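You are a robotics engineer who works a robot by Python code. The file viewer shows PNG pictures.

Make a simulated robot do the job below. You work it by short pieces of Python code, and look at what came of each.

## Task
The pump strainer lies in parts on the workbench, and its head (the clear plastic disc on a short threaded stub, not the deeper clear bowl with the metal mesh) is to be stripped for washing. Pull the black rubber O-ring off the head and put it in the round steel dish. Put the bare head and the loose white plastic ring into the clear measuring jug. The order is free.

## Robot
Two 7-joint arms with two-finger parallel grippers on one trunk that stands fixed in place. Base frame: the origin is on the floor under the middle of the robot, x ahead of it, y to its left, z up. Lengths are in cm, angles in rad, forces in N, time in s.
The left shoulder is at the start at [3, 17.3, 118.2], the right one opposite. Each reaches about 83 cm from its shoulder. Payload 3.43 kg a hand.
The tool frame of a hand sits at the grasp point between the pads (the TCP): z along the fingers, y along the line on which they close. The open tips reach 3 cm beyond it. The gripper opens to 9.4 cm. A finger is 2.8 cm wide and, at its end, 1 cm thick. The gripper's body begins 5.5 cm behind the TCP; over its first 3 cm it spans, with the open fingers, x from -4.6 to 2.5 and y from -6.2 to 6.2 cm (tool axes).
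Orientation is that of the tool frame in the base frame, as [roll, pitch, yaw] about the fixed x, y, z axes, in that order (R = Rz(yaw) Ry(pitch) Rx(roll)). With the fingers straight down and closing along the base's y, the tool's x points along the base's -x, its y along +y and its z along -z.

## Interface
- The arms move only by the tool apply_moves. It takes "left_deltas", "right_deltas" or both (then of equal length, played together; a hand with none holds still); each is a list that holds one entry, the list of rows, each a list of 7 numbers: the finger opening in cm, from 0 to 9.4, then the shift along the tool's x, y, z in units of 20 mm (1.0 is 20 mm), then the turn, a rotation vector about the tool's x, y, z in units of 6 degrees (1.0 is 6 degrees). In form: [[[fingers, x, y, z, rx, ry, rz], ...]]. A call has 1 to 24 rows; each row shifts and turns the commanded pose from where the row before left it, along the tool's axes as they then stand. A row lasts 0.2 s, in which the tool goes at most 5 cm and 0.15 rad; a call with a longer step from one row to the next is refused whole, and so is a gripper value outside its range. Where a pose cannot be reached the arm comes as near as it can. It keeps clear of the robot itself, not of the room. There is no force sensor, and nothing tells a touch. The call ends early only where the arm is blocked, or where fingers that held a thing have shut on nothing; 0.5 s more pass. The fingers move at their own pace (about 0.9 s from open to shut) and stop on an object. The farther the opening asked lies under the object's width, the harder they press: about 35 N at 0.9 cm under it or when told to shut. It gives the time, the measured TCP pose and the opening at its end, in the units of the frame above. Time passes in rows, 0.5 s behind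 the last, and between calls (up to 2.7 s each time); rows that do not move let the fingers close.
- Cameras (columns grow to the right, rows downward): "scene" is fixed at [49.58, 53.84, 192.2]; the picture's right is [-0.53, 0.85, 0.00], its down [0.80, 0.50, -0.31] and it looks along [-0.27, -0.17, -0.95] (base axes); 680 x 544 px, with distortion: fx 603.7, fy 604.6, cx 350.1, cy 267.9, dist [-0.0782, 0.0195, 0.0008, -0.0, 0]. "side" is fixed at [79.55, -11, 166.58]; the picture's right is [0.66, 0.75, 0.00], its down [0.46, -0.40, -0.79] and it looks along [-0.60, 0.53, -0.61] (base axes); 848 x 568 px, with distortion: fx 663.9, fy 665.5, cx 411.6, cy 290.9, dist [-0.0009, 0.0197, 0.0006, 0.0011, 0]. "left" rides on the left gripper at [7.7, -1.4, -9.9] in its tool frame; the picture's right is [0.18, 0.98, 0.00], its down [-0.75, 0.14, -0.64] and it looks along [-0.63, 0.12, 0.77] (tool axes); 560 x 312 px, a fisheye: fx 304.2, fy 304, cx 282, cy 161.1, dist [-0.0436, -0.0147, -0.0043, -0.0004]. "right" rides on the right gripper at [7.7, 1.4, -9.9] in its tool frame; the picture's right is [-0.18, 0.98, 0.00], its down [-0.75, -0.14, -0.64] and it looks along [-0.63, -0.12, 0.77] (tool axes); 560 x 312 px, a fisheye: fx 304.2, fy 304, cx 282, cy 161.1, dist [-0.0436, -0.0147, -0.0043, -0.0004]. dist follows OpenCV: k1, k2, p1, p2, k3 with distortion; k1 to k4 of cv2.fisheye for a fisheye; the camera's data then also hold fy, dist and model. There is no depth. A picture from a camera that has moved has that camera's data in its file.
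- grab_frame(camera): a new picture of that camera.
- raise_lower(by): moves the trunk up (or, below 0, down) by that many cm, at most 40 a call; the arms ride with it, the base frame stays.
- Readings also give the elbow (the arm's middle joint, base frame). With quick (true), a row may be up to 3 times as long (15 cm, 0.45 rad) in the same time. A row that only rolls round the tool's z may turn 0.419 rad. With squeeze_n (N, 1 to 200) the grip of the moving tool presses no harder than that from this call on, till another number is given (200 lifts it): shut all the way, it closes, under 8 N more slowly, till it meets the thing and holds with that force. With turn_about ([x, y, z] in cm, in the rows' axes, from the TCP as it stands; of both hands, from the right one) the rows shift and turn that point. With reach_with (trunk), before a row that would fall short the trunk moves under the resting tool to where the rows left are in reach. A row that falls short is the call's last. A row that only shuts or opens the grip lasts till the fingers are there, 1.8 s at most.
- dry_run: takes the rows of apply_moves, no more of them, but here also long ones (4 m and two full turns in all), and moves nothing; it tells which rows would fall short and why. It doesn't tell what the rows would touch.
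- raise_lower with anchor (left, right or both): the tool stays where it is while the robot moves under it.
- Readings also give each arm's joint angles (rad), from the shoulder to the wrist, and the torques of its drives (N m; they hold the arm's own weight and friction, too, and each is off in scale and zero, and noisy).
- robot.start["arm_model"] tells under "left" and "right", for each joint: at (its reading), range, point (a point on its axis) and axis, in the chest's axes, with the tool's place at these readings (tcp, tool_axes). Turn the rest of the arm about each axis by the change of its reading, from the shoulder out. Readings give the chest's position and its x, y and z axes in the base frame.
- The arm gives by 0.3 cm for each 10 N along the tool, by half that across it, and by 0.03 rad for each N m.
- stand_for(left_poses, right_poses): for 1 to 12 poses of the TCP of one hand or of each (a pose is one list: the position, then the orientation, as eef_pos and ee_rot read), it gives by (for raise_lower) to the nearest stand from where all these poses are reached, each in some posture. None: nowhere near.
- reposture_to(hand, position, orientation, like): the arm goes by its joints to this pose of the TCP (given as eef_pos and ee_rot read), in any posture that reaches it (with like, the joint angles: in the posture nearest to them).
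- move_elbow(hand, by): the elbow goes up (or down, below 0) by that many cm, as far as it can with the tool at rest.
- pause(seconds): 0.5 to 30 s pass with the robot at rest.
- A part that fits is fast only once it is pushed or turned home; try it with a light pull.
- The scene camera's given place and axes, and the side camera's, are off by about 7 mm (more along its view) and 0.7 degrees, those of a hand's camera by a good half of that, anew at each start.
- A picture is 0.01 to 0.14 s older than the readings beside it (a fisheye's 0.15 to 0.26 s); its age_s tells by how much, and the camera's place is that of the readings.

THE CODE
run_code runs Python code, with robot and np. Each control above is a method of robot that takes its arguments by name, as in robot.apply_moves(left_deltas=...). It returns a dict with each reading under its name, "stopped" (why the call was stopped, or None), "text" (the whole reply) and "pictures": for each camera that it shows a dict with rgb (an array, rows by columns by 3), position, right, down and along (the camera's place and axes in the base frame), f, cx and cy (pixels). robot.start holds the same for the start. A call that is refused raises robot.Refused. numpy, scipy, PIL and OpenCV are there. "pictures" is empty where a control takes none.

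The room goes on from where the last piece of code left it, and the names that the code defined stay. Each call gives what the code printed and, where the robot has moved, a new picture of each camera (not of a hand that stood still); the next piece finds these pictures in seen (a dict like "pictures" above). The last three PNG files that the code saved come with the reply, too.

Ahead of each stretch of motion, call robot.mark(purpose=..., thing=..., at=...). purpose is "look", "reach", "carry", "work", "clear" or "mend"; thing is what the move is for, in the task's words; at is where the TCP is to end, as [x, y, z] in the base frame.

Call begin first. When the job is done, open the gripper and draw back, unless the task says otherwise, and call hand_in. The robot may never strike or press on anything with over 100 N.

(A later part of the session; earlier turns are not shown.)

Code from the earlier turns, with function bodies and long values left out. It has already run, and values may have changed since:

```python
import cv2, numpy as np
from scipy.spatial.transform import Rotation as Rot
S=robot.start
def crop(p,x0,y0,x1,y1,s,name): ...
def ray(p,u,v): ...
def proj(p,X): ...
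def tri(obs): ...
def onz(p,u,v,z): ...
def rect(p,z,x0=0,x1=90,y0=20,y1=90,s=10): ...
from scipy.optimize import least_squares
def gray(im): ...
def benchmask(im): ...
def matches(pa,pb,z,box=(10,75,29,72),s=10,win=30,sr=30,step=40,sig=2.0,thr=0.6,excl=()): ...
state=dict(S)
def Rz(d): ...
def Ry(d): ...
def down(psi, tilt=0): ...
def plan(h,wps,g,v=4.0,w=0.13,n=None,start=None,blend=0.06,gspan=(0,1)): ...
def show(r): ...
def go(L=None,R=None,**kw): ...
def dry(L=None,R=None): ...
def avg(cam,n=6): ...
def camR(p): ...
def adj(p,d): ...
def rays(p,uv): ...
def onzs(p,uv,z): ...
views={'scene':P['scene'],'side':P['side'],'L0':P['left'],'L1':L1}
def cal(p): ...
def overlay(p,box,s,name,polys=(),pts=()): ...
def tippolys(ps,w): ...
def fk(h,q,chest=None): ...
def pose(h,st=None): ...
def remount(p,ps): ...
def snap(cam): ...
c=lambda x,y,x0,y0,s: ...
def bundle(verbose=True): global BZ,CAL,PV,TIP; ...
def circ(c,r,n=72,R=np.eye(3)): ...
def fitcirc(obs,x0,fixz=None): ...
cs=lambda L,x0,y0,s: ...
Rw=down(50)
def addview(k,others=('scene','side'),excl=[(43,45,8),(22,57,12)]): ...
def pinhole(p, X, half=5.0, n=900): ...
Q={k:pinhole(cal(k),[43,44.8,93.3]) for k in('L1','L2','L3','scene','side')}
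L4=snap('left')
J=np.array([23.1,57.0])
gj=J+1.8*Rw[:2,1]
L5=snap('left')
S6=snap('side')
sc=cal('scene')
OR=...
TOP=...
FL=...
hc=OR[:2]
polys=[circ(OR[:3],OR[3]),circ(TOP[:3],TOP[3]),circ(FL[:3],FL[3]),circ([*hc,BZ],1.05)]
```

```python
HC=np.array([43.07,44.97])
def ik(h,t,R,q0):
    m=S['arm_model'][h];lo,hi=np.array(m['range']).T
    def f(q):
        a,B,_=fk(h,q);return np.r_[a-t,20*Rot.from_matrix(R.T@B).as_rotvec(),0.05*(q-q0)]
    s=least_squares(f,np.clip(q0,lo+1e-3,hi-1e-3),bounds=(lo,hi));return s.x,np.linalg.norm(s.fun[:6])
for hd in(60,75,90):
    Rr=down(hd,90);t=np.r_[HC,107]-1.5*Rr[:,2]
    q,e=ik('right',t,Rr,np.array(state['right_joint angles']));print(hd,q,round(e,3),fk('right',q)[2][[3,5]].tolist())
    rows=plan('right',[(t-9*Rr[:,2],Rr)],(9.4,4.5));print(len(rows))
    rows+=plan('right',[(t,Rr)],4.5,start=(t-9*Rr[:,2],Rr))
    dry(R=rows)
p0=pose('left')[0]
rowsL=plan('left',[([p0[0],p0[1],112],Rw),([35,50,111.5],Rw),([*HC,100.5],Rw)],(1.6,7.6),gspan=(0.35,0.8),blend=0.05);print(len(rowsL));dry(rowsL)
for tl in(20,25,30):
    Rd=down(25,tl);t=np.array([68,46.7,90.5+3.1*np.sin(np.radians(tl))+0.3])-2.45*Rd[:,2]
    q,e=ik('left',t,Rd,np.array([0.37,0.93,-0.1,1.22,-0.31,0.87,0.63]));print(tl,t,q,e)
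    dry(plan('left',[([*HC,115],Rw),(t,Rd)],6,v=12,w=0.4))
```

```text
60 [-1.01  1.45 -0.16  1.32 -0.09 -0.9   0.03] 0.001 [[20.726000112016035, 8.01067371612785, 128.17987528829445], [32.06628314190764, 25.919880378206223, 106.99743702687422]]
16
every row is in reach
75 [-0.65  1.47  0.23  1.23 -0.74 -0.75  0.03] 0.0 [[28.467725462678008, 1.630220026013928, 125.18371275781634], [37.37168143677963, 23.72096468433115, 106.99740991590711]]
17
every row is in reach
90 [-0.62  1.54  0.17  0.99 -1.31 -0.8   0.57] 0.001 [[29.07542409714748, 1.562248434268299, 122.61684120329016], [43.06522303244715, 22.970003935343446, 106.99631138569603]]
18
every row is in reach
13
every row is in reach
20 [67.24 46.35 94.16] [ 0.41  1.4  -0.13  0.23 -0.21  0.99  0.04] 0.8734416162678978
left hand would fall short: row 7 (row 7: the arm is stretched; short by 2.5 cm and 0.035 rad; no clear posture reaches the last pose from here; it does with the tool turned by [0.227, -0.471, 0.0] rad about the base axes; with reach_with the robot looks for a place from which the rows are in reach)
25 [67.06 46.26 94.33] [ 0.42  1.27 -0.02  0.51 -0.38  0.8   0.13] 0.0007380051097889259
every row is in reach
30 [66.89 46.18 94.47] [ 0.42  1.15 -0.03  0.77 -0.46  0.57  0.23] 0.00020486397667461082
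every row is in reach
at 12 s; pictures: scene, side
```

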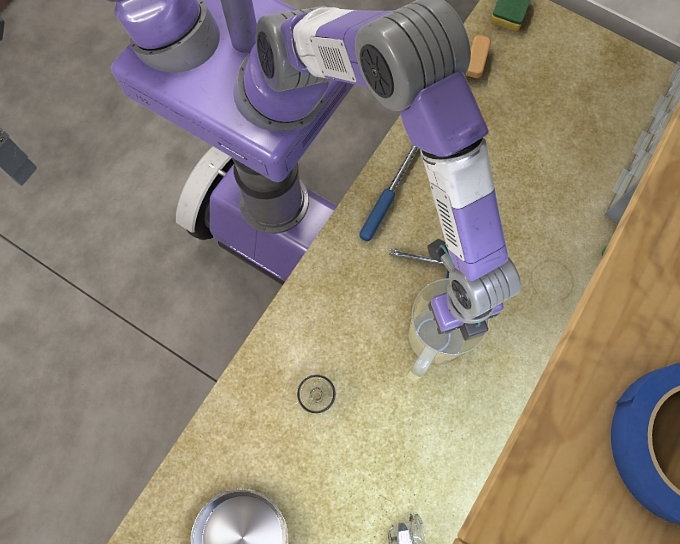

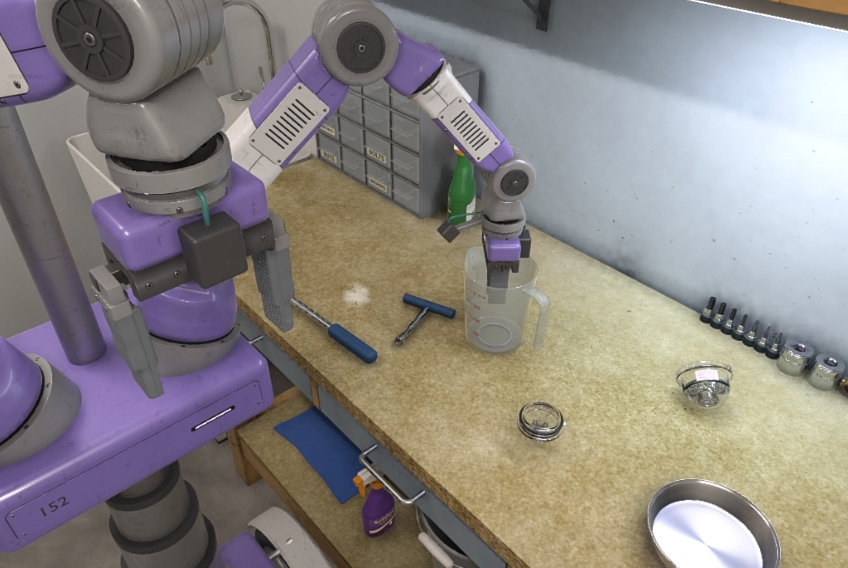

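```python
robot.mark(purpose='reach',thing='black rubber O-ring on the head',at=[HC[0],HC[1],97.1])
rowsL=plan('left',[([p0[0],p0[1],111],Rw),([34,50.5,110.5],Rw),([*HC,100.5],Rw)],(1.6,7.6),gspan=(0.33,0.75),blend=0.05)
go(rowsL);print(pose('left')[0])
L7=snap('left');S7=snap('side');views['L7']=L7;views['L4']=L4
ex=[(43,45,8),(22,57,12),(55,38,6)]
addview('L7',('scene','side'),excl=ex);addview('L4',('scene','side'),excl=ex);bundle()
overlay(cal('L7'),(120,10,430,230),5,'a.png',[circ(OR[:3],OR[3]),circ(FL[:3],FL[3]),circ([*HC,95.2],2.7)])
```

```text
left [43.22, 45.42, 100.54] [-3.14, -0.006, -2.264] w 7.56 q [ 0.49  0.58 -0.1   1.56 -0.31  0.84  0.49] tq [ -3.03 -15.2    1.77  -3.89   0.02  -0.09  -0.08] elb [20.79, 35.49, 138.49]
right [42.94, 2.21, 135.84] [-3.141, -0.001, -3.141] w 9.39 q [-0.74  0.6  -0.14  0.94 -0.21  1.8   0.58] tq [ -3.65 -18.12   1.7   -6.33   0.18  -0.04  -0.12] elb [19.2, -12.88, 146.26]
t 15.0 stopped None chest [0.1, -0.03, 118.32]
[ 43.32  45.32 100.59]
scene L7 41 [ 0.26 -0.1 ]
side L7 28 [ 0.28 -0.11]
scene L4 71 [-0.27 -0.09]
side L4 73 [-0.27 -0.11]
bench 90.035 +- 0.205 rms 0.4 tip [1.36 0.08 2.93] [0.02 0.02 0.2 ]
scene [ 0.11  0.22 -1.82] [-0.28  0.78 -0.08] sd [0.14 0.14 0.21] [0.06 0.08 0.07]
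side [0.32 0.45 0.57] [ 0.08 -0.4  -0.01] sd [0.08 0.16 0.15] [0.02 0.06 0.04]
left [0.16 0.04 0.04] [ 0.26  0.19 -0.06] sd [0.03 0.13 0.16] [0.04 0.06 0.07]
right [-0.11 -0.16 -0.1 ] [-0.11 -0.33  0.06] sd [0.06 0.14 0.18] [0.24 0.19 0.21]
L0 [-0.01  0.02  0.01] [-0.13  0.02  0.07]
L1 [ 0.05 -0.01  0.02] [-0.04  0.07 -0.01]
R0 [-0.  0.  0.] [-0.01 -0.01  0.  ]
L2 [-0.05 -0.03  0.04] [ 0.03 -0.05  0.03]
L3 [-0.02 -0.03 -0.  ] [ 0.08 -0.11  0.02]
L7 [ 0.21 -0.01 -0.05] [ 0.06  0.09 -0.01]
L4 [-0.1   0.1  -0.04] [-0.02  0.04 -0.1 ]
at 15 s; pictures: scene, left, side, a.png
```

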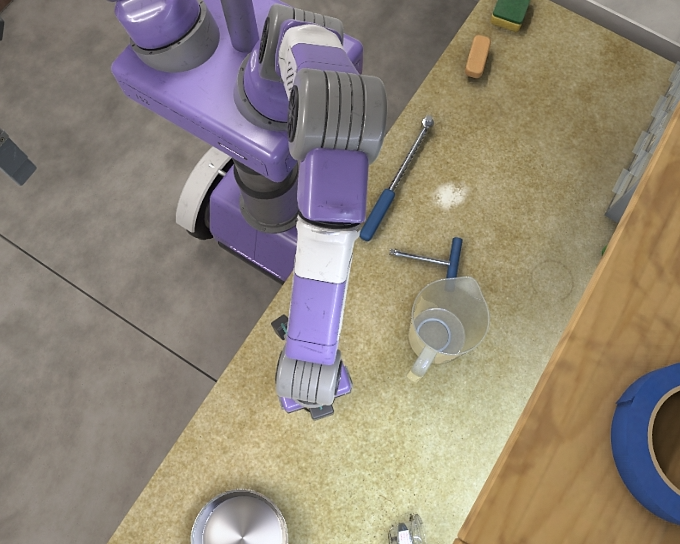

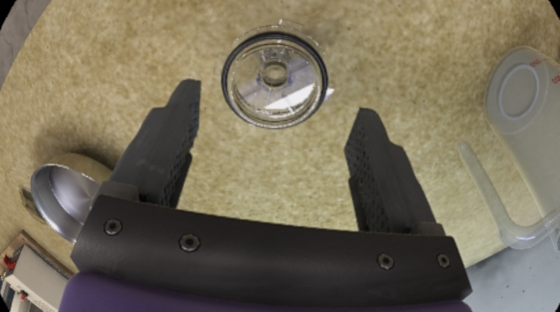

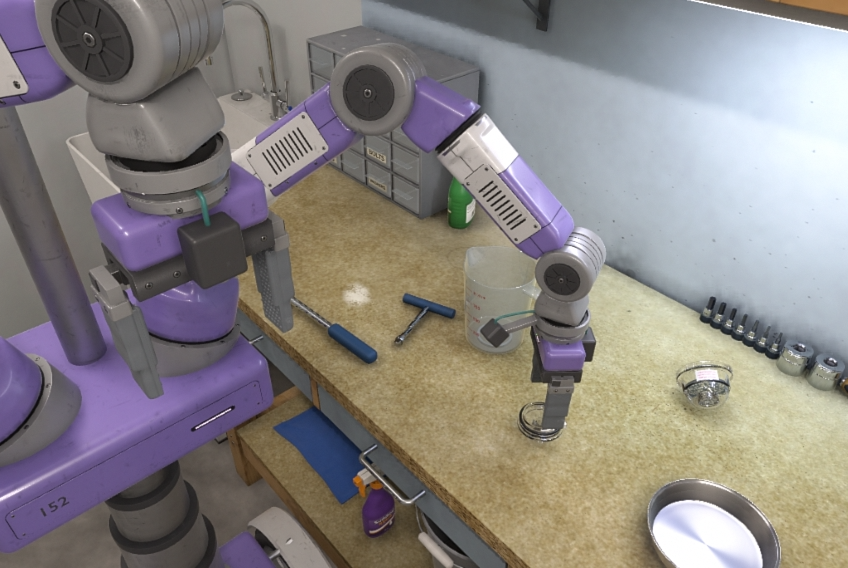

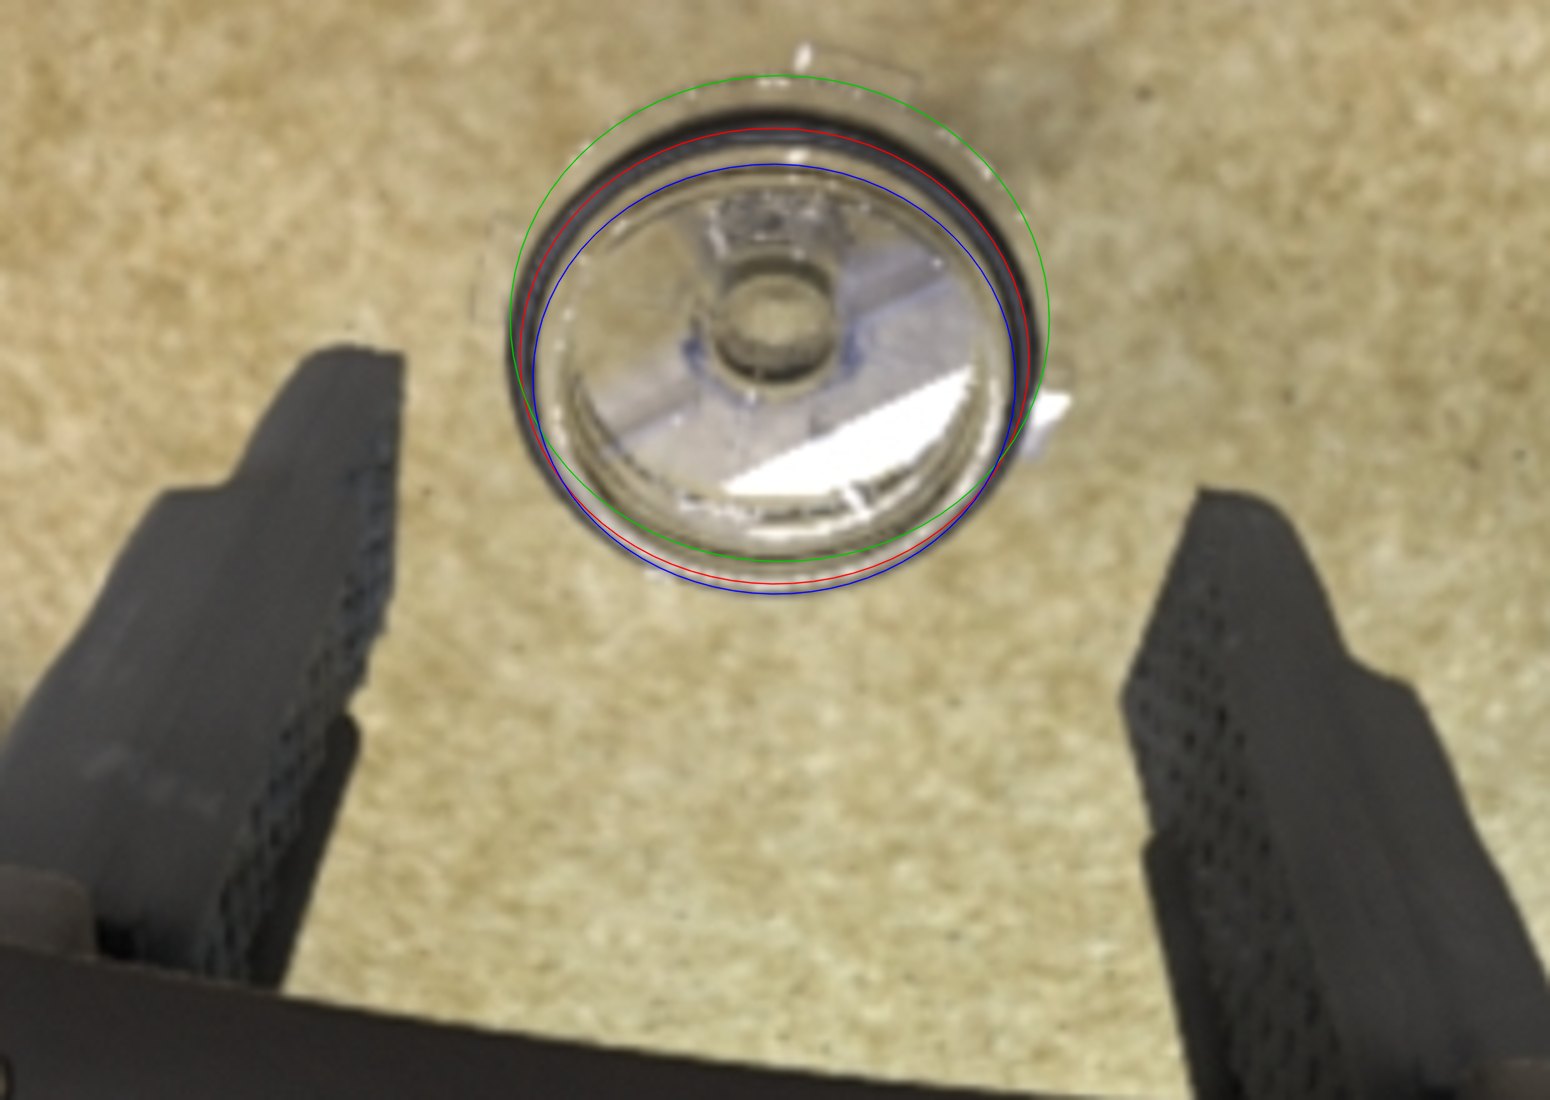

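```python
oldQ=Q
def back(k,uv): # virtual pixel -> raw pixel of the view that made it
    return uv
Q={k:pinhole(cal(k),[43,44.8,93.3]) for k in('L1','L2','L3')}
def darkfit(ps,x0,arc=115,tilt=False,verbose=True,fixR=None):
    # centre line of the dark ring on the half facing each camera
    x=np.array(x0,float)
    for it in range(3):
        obs=[]
        for p in ps:
            g=np.asarray(p['rgb'],np.float32)[...,0]
            o=np.array(p['position'])-x[:3];a0=np.arctan2(o[1],o[0]);uvs=[]
            for a in a0+np.radians(np.linspace(-arc,arc,47)):
                X=x[:3]+x[3]*np.array([np.cos(a),np.sin(a),0]);T=np.array([-np.sin(a),np.cos(a),0]);v=X-p['position'];n=np.cross(T,v);n/=np.linalg.norm(n)
                s=np.linspace(-.3,.3,41);uv=proj(p,X+s[:,None]*n).astype(np.float32)
                I=cv2.remap(g,uv[None,:,0],uv[None,:,1],cv2.INTER_LINEAR)[0]
                if I.min()>90 or I[0]<110 or I[-1]<110: continue
                w=np.clip(115-I,0,25);uvs.append((uv*w[:,None]).sum(0)/w.sum())
            if len(uvs)>2: obs.append((p,uvs))
        f=lambda y:np.concatenate([np.linalg.norm(onzs(p,uv,y[2])[:,:2]-y[:2],axis=1)-y[3] for p,uv in obs]+([[100*(y[3]-fixR)]] if fixR else []))
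        s=least_squares(f,x,loss='soft_l1',f_scale=0.03);x=s.x
    print(x.round(3).tolist(),[len(u) for _,u in obs],np.sqrt(np.mean(s.fun**2)).round(3));return x
OR=darkfit([cal(k) for k in('L1','L2','L3','L7','scene','side')],OR)
HC=OR[:2];tz=OR[2]-0.45+TIP[2];print(tz)
robot.mark(purpose='reach',thing='black rubber O-ring on the head',at=[HC[0],HC[1],tz])
go(plan('left',[([*HC,tz],Rw)],7.6,v=1.2));print(pose('left')[0])
L8=snap('left');S8=snap('side')
x=darkfit([cal(L8)],OR,fixR=OR[3]);t,R=L8['pose'];print('ring in tool',R.T@(x[:3]-t))
overlay(cal(L8),(120,10,430,230),5,'a.png',[circ(OR[:3],OR[3])])
```

```text
[43.106, 44.951, 94.561, 2.921] [35, 34, 28, 47, 47, 33] 0.029
97.03942100335753
left [42.91, 44.87, 96.72] [3.141, 0.0, -2.269] w 7.56 q [ 0.5   0.64 -0.12  1.59 -0.33  0.74  0.51] tq [ -3.04 -14.7    1.6   -3.89  -0.02  -0.11  -0.06] elb [22.15, 35.6, 136.88]
right [42.91, 2.22, 135.84] [-3.141, -0.001, -3.141] w 9.39 q [-0.74  0.6  -0.14  0.94 -0.21  1.8   0.58] tq [ -3.71 -18.44   1.78  -5.73   0.15  -0.06  -0.11] elb [19.2, -12.88, 146.26]
t 16.5 stopped None chest [0.07, -0.03, 118.32]
[42.93 44.81 96.91]
[43.048, 44.931, 94.669, 2.921] [29] 0.022
ring in tool [-0.17 -0.02  2.24]
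at 16 s; pictures: scene, left, side, a.png
```

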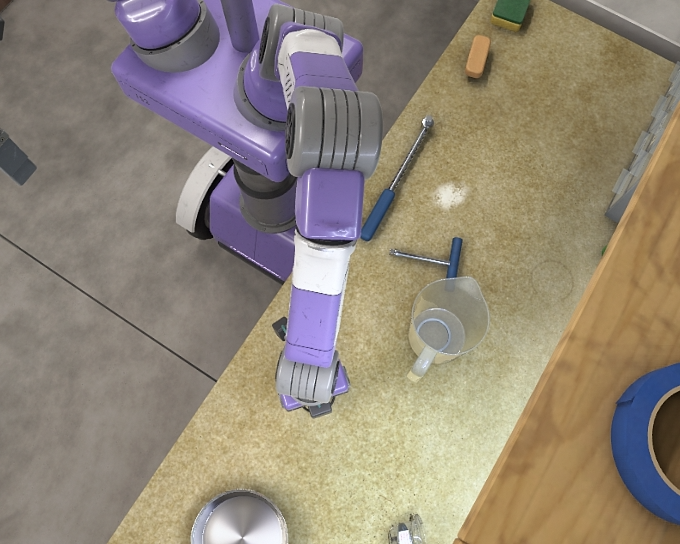

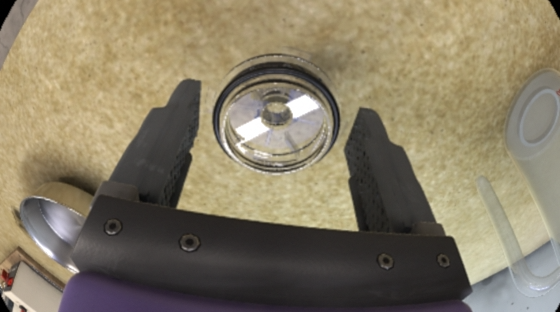

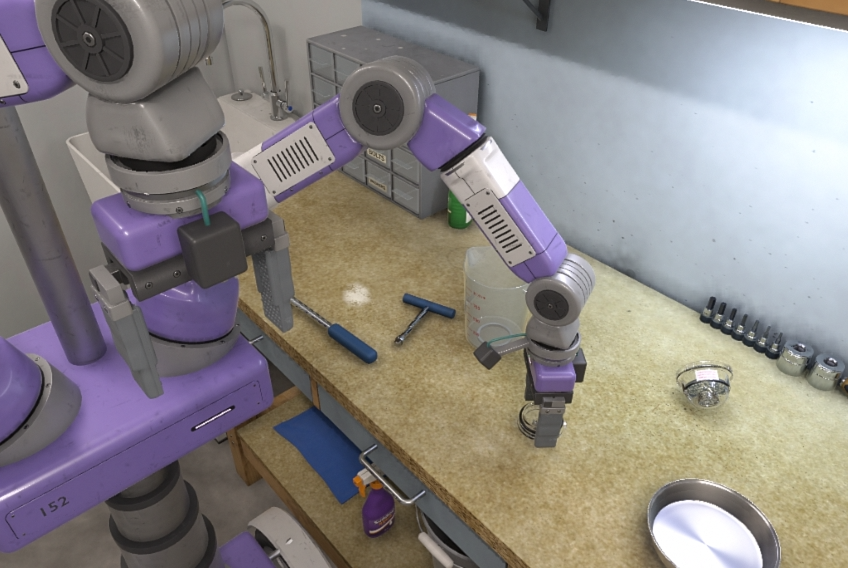

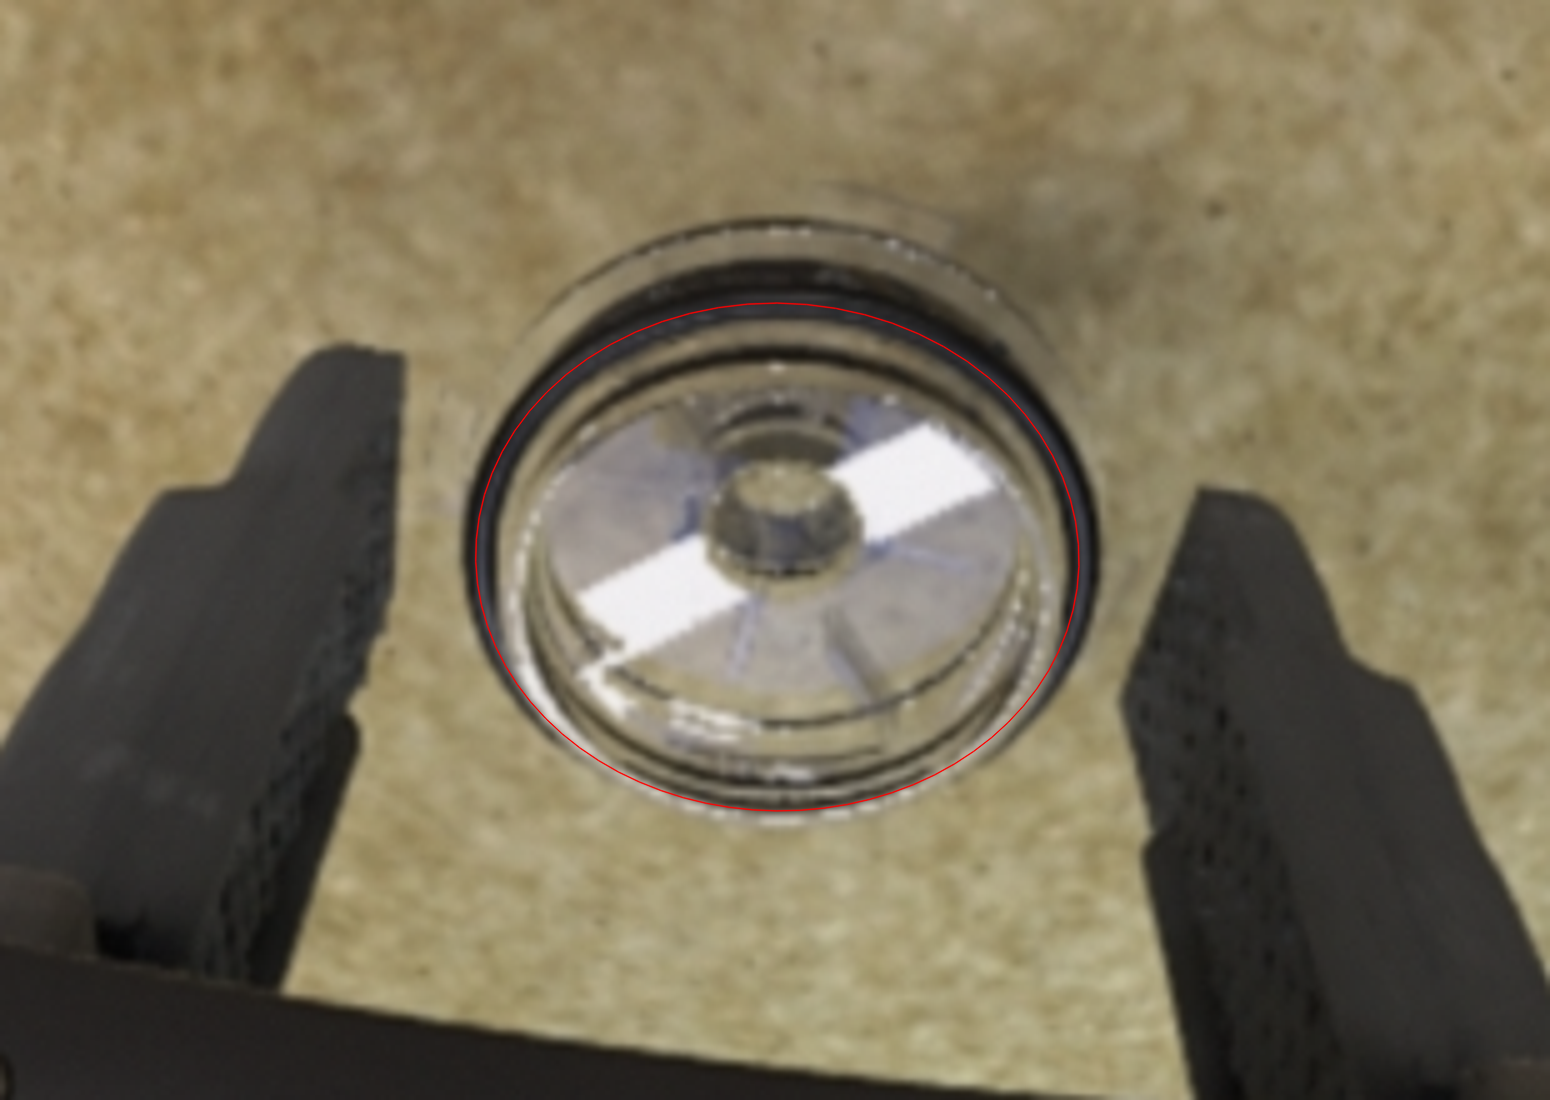

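```python
robot.mark(purpose='reach',thing='black rubber O-ring on the head',at=[HC[0],HC[1],97.2])
go([[7.0,-0.075,0,-0.14,0,0,0],[0,0,0,0,0,0,0]],squeeze_n=20);print(pose('left')[0])
L9=snap('left');S9=snap('side')
x=darkfit([cal(L9)],OR,fixR=OR[3]);t,R=L9['pose'];print('ring in tool',R.T@(x[:3]-t))
overlay(cal(L9),(120,10,430,230),5,'a.png',[circ(OR[:3],OR[3])])
crop(S9,495,370,595,470,9,'b.png')
```

```text
left [43.04, 45.08, 97.1] [3.141, 0.0, -2.269] w 6.04 q [ 0.5   0.63 -0.12  1.59 -0.33  0.75  0.51] tq [ -3.28 -15.02   1.79  -3.46  -0.06  -0.07  -0.01] elb [22.15, 35.6, 136.88]
right [42.92, 2.23, 135.84] [-3.141, -0.001, -3.141] w 9.39 q [-0.74  0.6  -0.14  0.94 -0.21  1.8   0.58] tq [ -3.73 -18.47   2.44  -5.85   0.21  -0.03  -0.07] elb [19.2, -12.88, 146.26]
t 17.8 stopped None chest [0.08, -0.02, 118.32]
[43.09 44.98 97.23]
[43.101, 44.977, 94.765, 2.921] [18] 0.019
ring in tool [ 0.   -0.01  2.46]
at 18 s; pictures: scene, left, side, a.png, b.png
```

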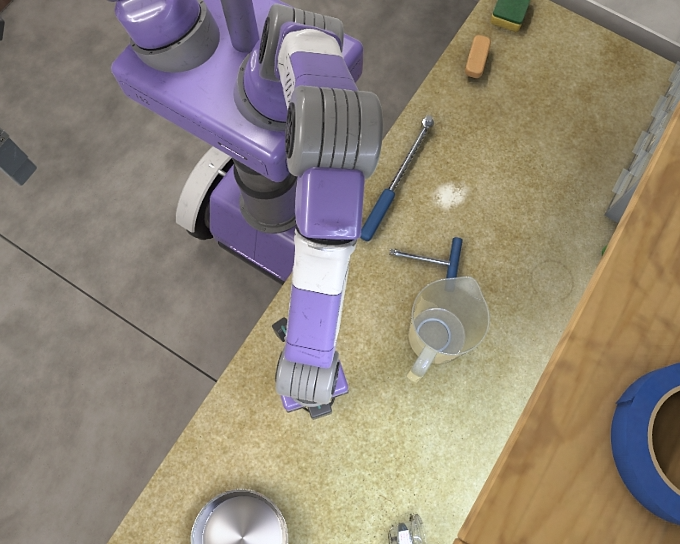

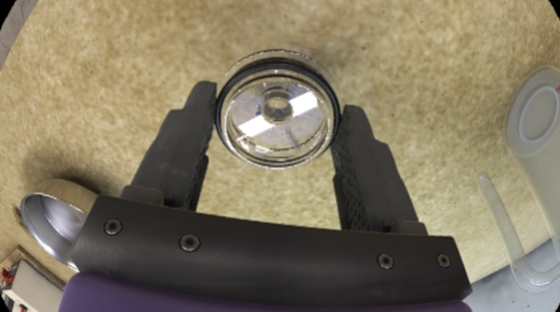

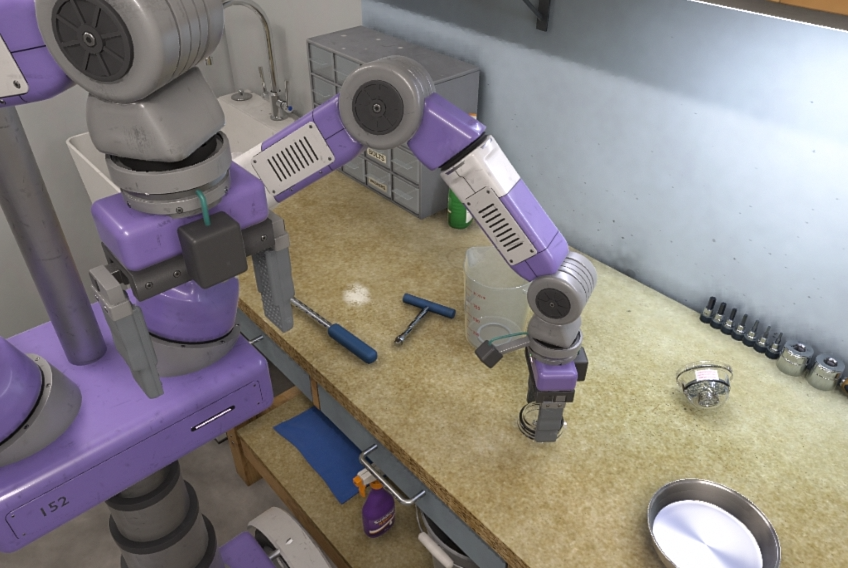

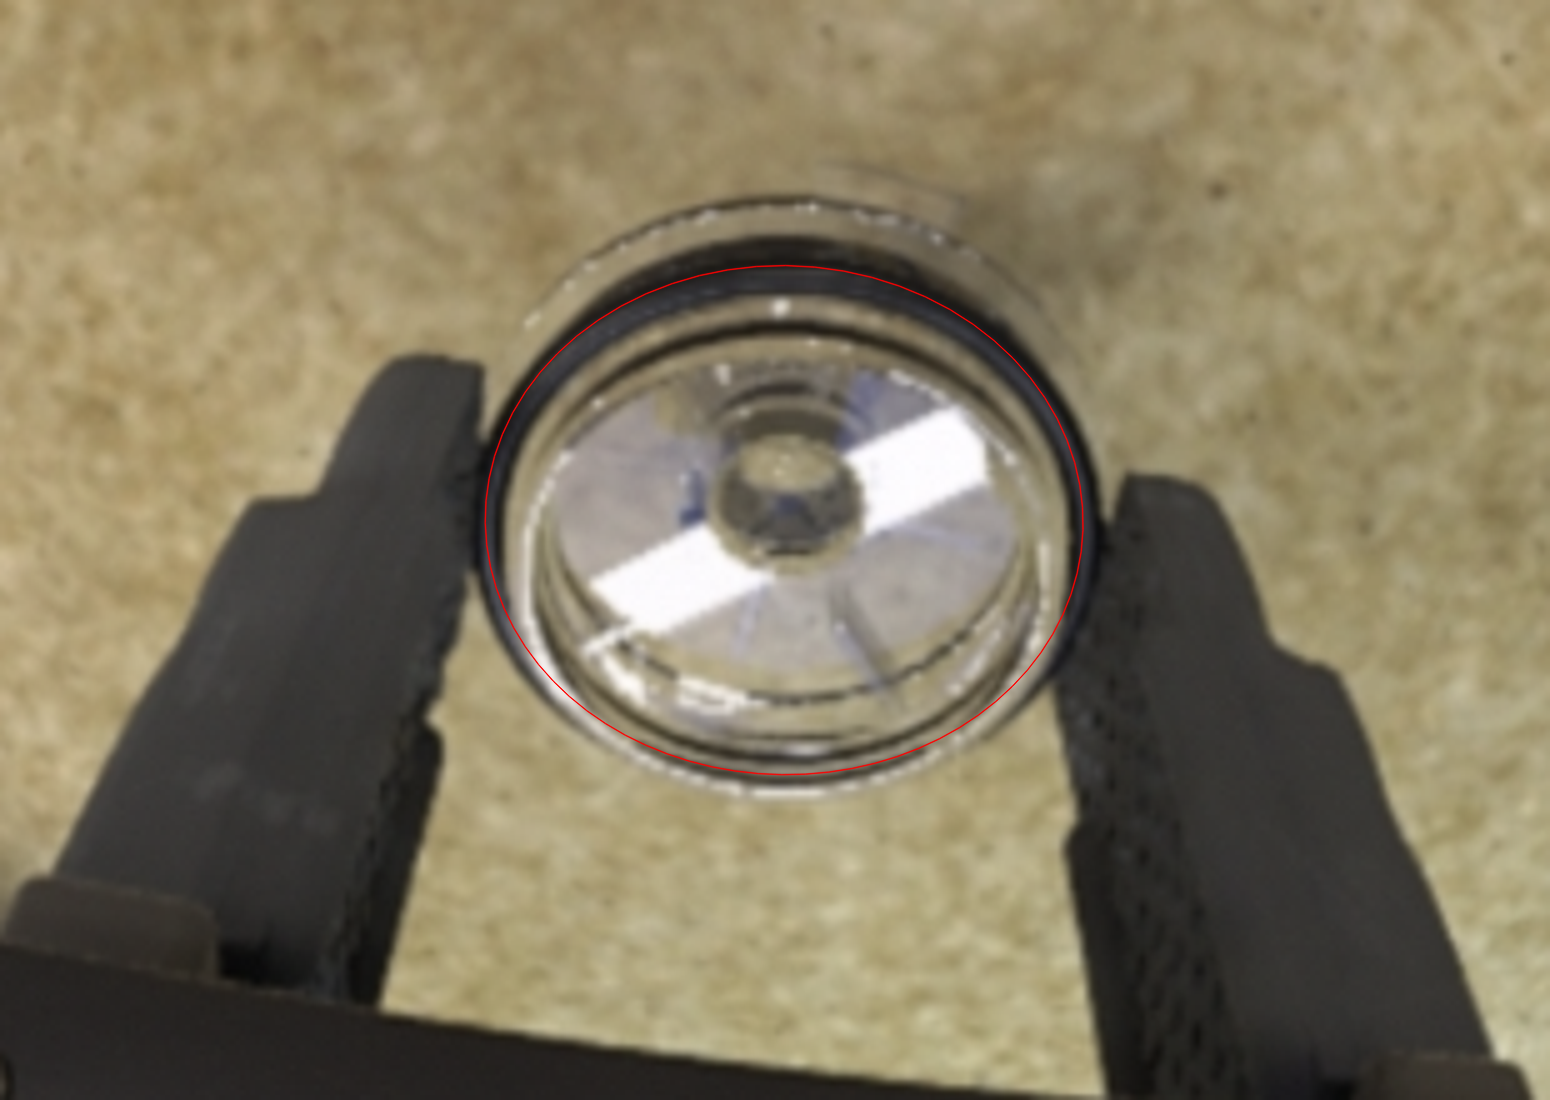

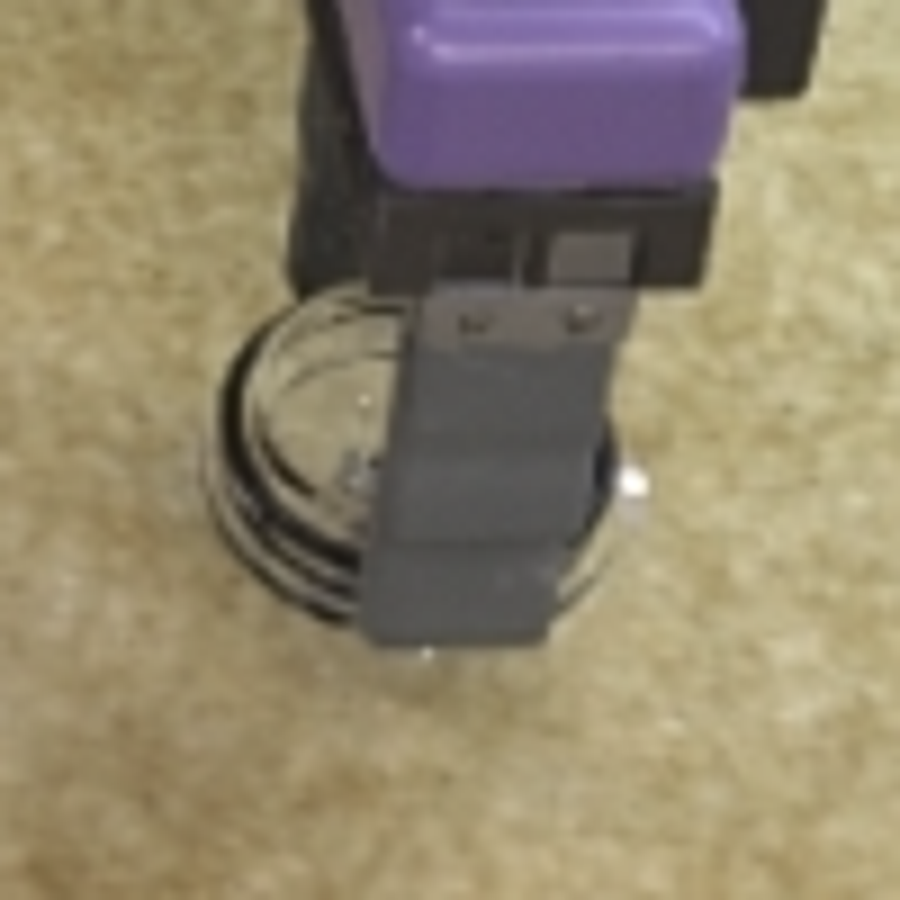

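```python
Rr=down(75,90);ST=np.r_[43.1,44.98,106.6]
tR=ST-1.5*Rr[:,2]
rowsR=plan('right',[(ST-9*Rr[:,2],Rr)],(9.4,4.2))
tl,Rl=pose('left')
rowsL=plan('left',[(tl+[0,0,15.5],Rl)],0,n=11)
rowsL+=[[0,0,0,0,0,0,0]]*(len(rowsR)-len(rowsL))
d=robot.dry_run(left_deltas=[rowsL],right_deltas=[rowsR]);print(d['text'])
if d['text'].startswith('every row is in reach'):
    robot.mark(purpose='reach',thing='threaded stub of the head',at=[float(a) for a in tR])
    go(rowsL,rowsR);print(pose('left')[0],pose('right')[0],ST-9*Rr[:,2])
    L10=snap('left');R10=snap('right');S10=snap('side')
    t,R=L10['pose'];x=darkfit([cal(L10)],np.r_[t+R@[0,0,2.5],OR[3]],fixR=OR[3]);print('ring in tool',R.T@(x[:3]-t))
    def headpolys(o): 
        o=np.array(o[:3]);return [circ(o,2.92),circ(o-[0,0,1.23],3.3),circ(o-[0,0,4.55],1.0),circ(o+[0,0,.55],2.65)]
    overlay(cal(R10),(120,20,430,240),5,'a.png',headpolys(x))
    crop(L10,120,10,430,230,4,'b.png')
```

```text
every row is in reach
left [42.96, 44.84, 112.64] [3.141, 0.0, -2.269] w 6.03 q [ 0.41  0.39 -0.1   1.48 -0.3   1.13  0.48] tq [ -2.94 -13.12   2.15  -4.67   0.01  -0.01  -0.02] elb [16.95, 33.39, 142.84]
right [40.58, 36.29, 106.66] [-1.729, 1.566, -0.419] w 4.21 q [-0.8   1.29 -0.12  1.61 -0.61 -1.09  0.15] tq [ -4.62 -27.12   2.71  -4.69   0.5   -0.8    0.02] elb [25.62, 2.32, 130.88]
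t 21.7 stopped None chest [0.12, 0.05, 118.16]
[ 42.96  45.02 112.53] [ 40.75  36.29 106.51] [ 40.77  36.29 106.6 ]
[42.955, 44.961, 110.118, 2.921] [25] 0.029
ring in tool [ 0.05 -0.03  2.41]
at 22 s; pictures: scene, right, left, side, a.png, b.png
```

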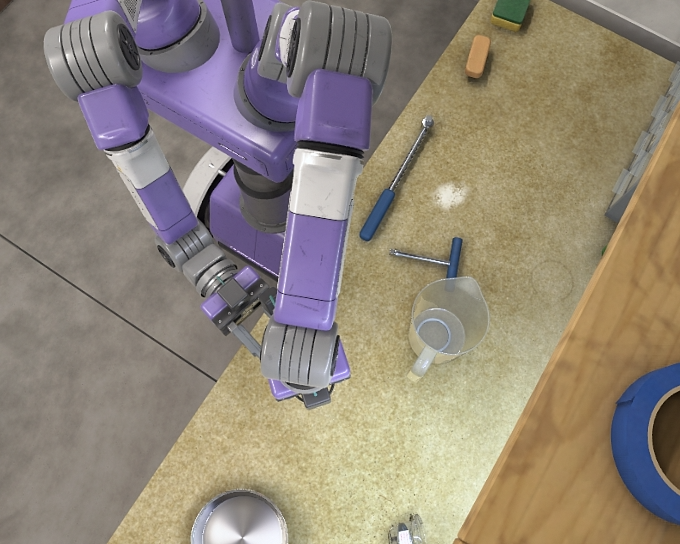

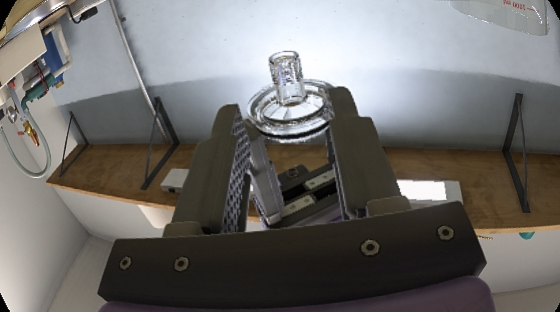

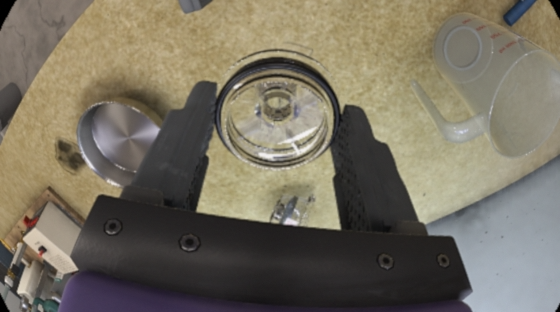

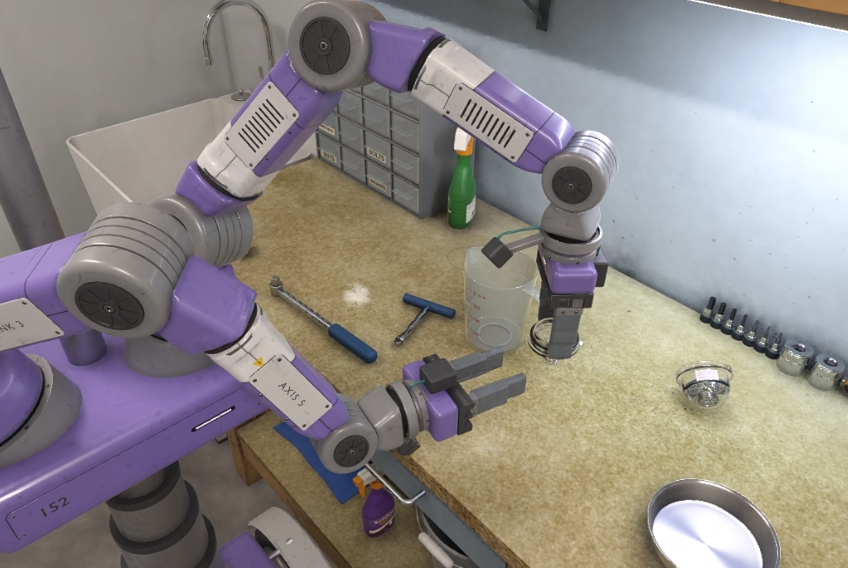

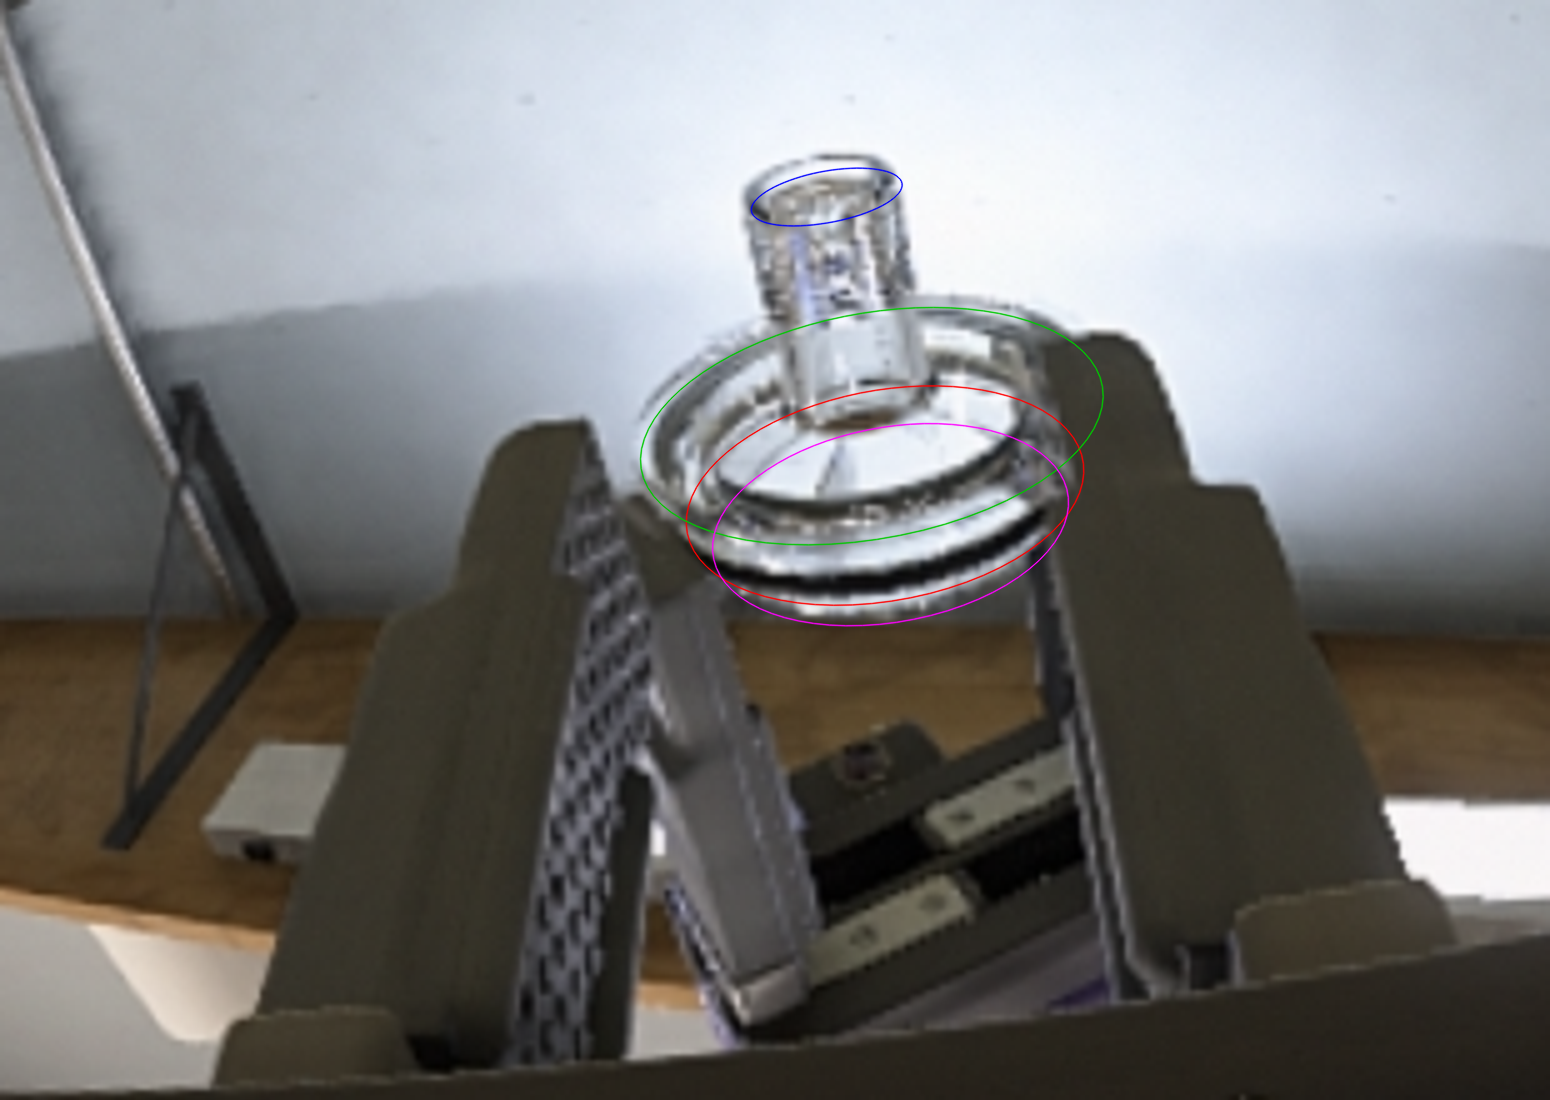

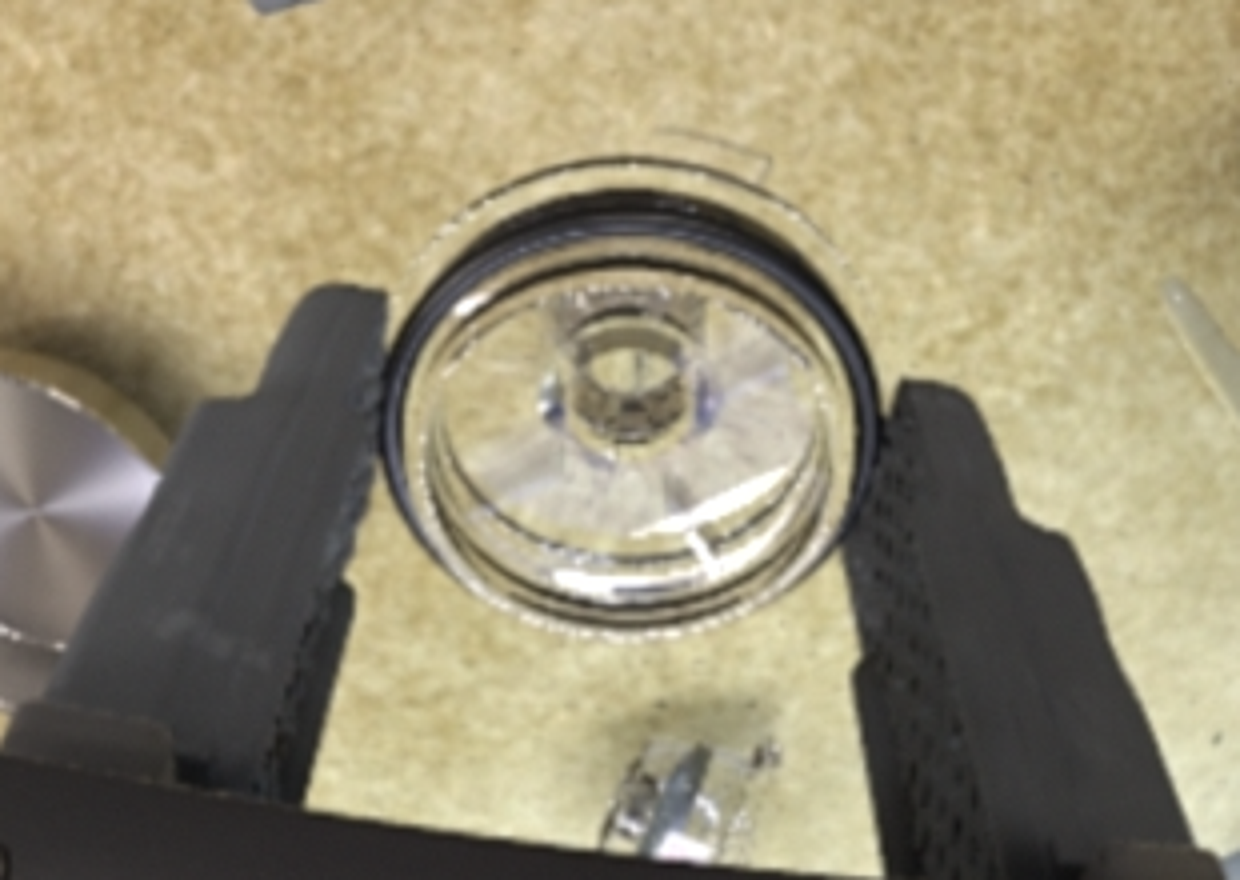

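```python
ST=np.r_[43.0,44.95,106.45];tR=ST-1.5*Rr[:,2]
robot.mark(purpose='reach',thing='threaded stub of the head',at=[float(a) for a in tR])
go(R=plan('right',[(tR,Rr)],(4.2,3.6),v=1.8));print(pose('left')[0],pose('right')[0],tR)
R11=snap('right');L11=snap('left')
t,R=L11['pose'];x=darkfit([cal(L11)],np.r_[t+R@[0,0,2.5],OR[3]],fixR=OR[3]);print('ring in tool',R.T@(x[:3]-t))
o=t+R@[0.03,-0.02,2.5]
overlay(cal(R11),(120,20,430,240),5,'a.png',headpolys(o)+tippolys(pose('right'),state['right_width']))
overlay(cal(L11),(120,0,430,220),5,'b.png',headpolys(o)+tippolys(pose('right'),state['right_width']))
```

```text
left [42.95, 44.85, 112.63] [3.141, 0.0, -2.269] w 6.03 q [ 0.41  0.39 -0.1   1.48 -0.3   1.13  0.48] tq [ -3.03 -13.16   1.93  -4.5   -0.04   0.02  -0.01] elb [16.95, 33.39, 142.84]
right [42.58, 43.62, 106.69] [0.377, 1.561, 1.68] w 3.6 q [-0.84  1.46 -0.07  1.23 -0.61 -0.89  0.24] tq [ -4.46 -28.97   2.49  -6.14   0.57  -0.78  -0.06] elb [24.89, 5.52, 126.24]
t 23.3 stopped None chest [0.12, 0.05, 118.15]
[ 42.96  45.02 112.52] [ 42.73  43.61 106.56] [ 42.61  43.5  106.45]
[42.972, 45.09, 110.111, 2.921] [4] 0.002
ring in tool [-0.06  0.04  2.41]
at 23 s; pictures: scene, right, side, a.png, b.png
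```

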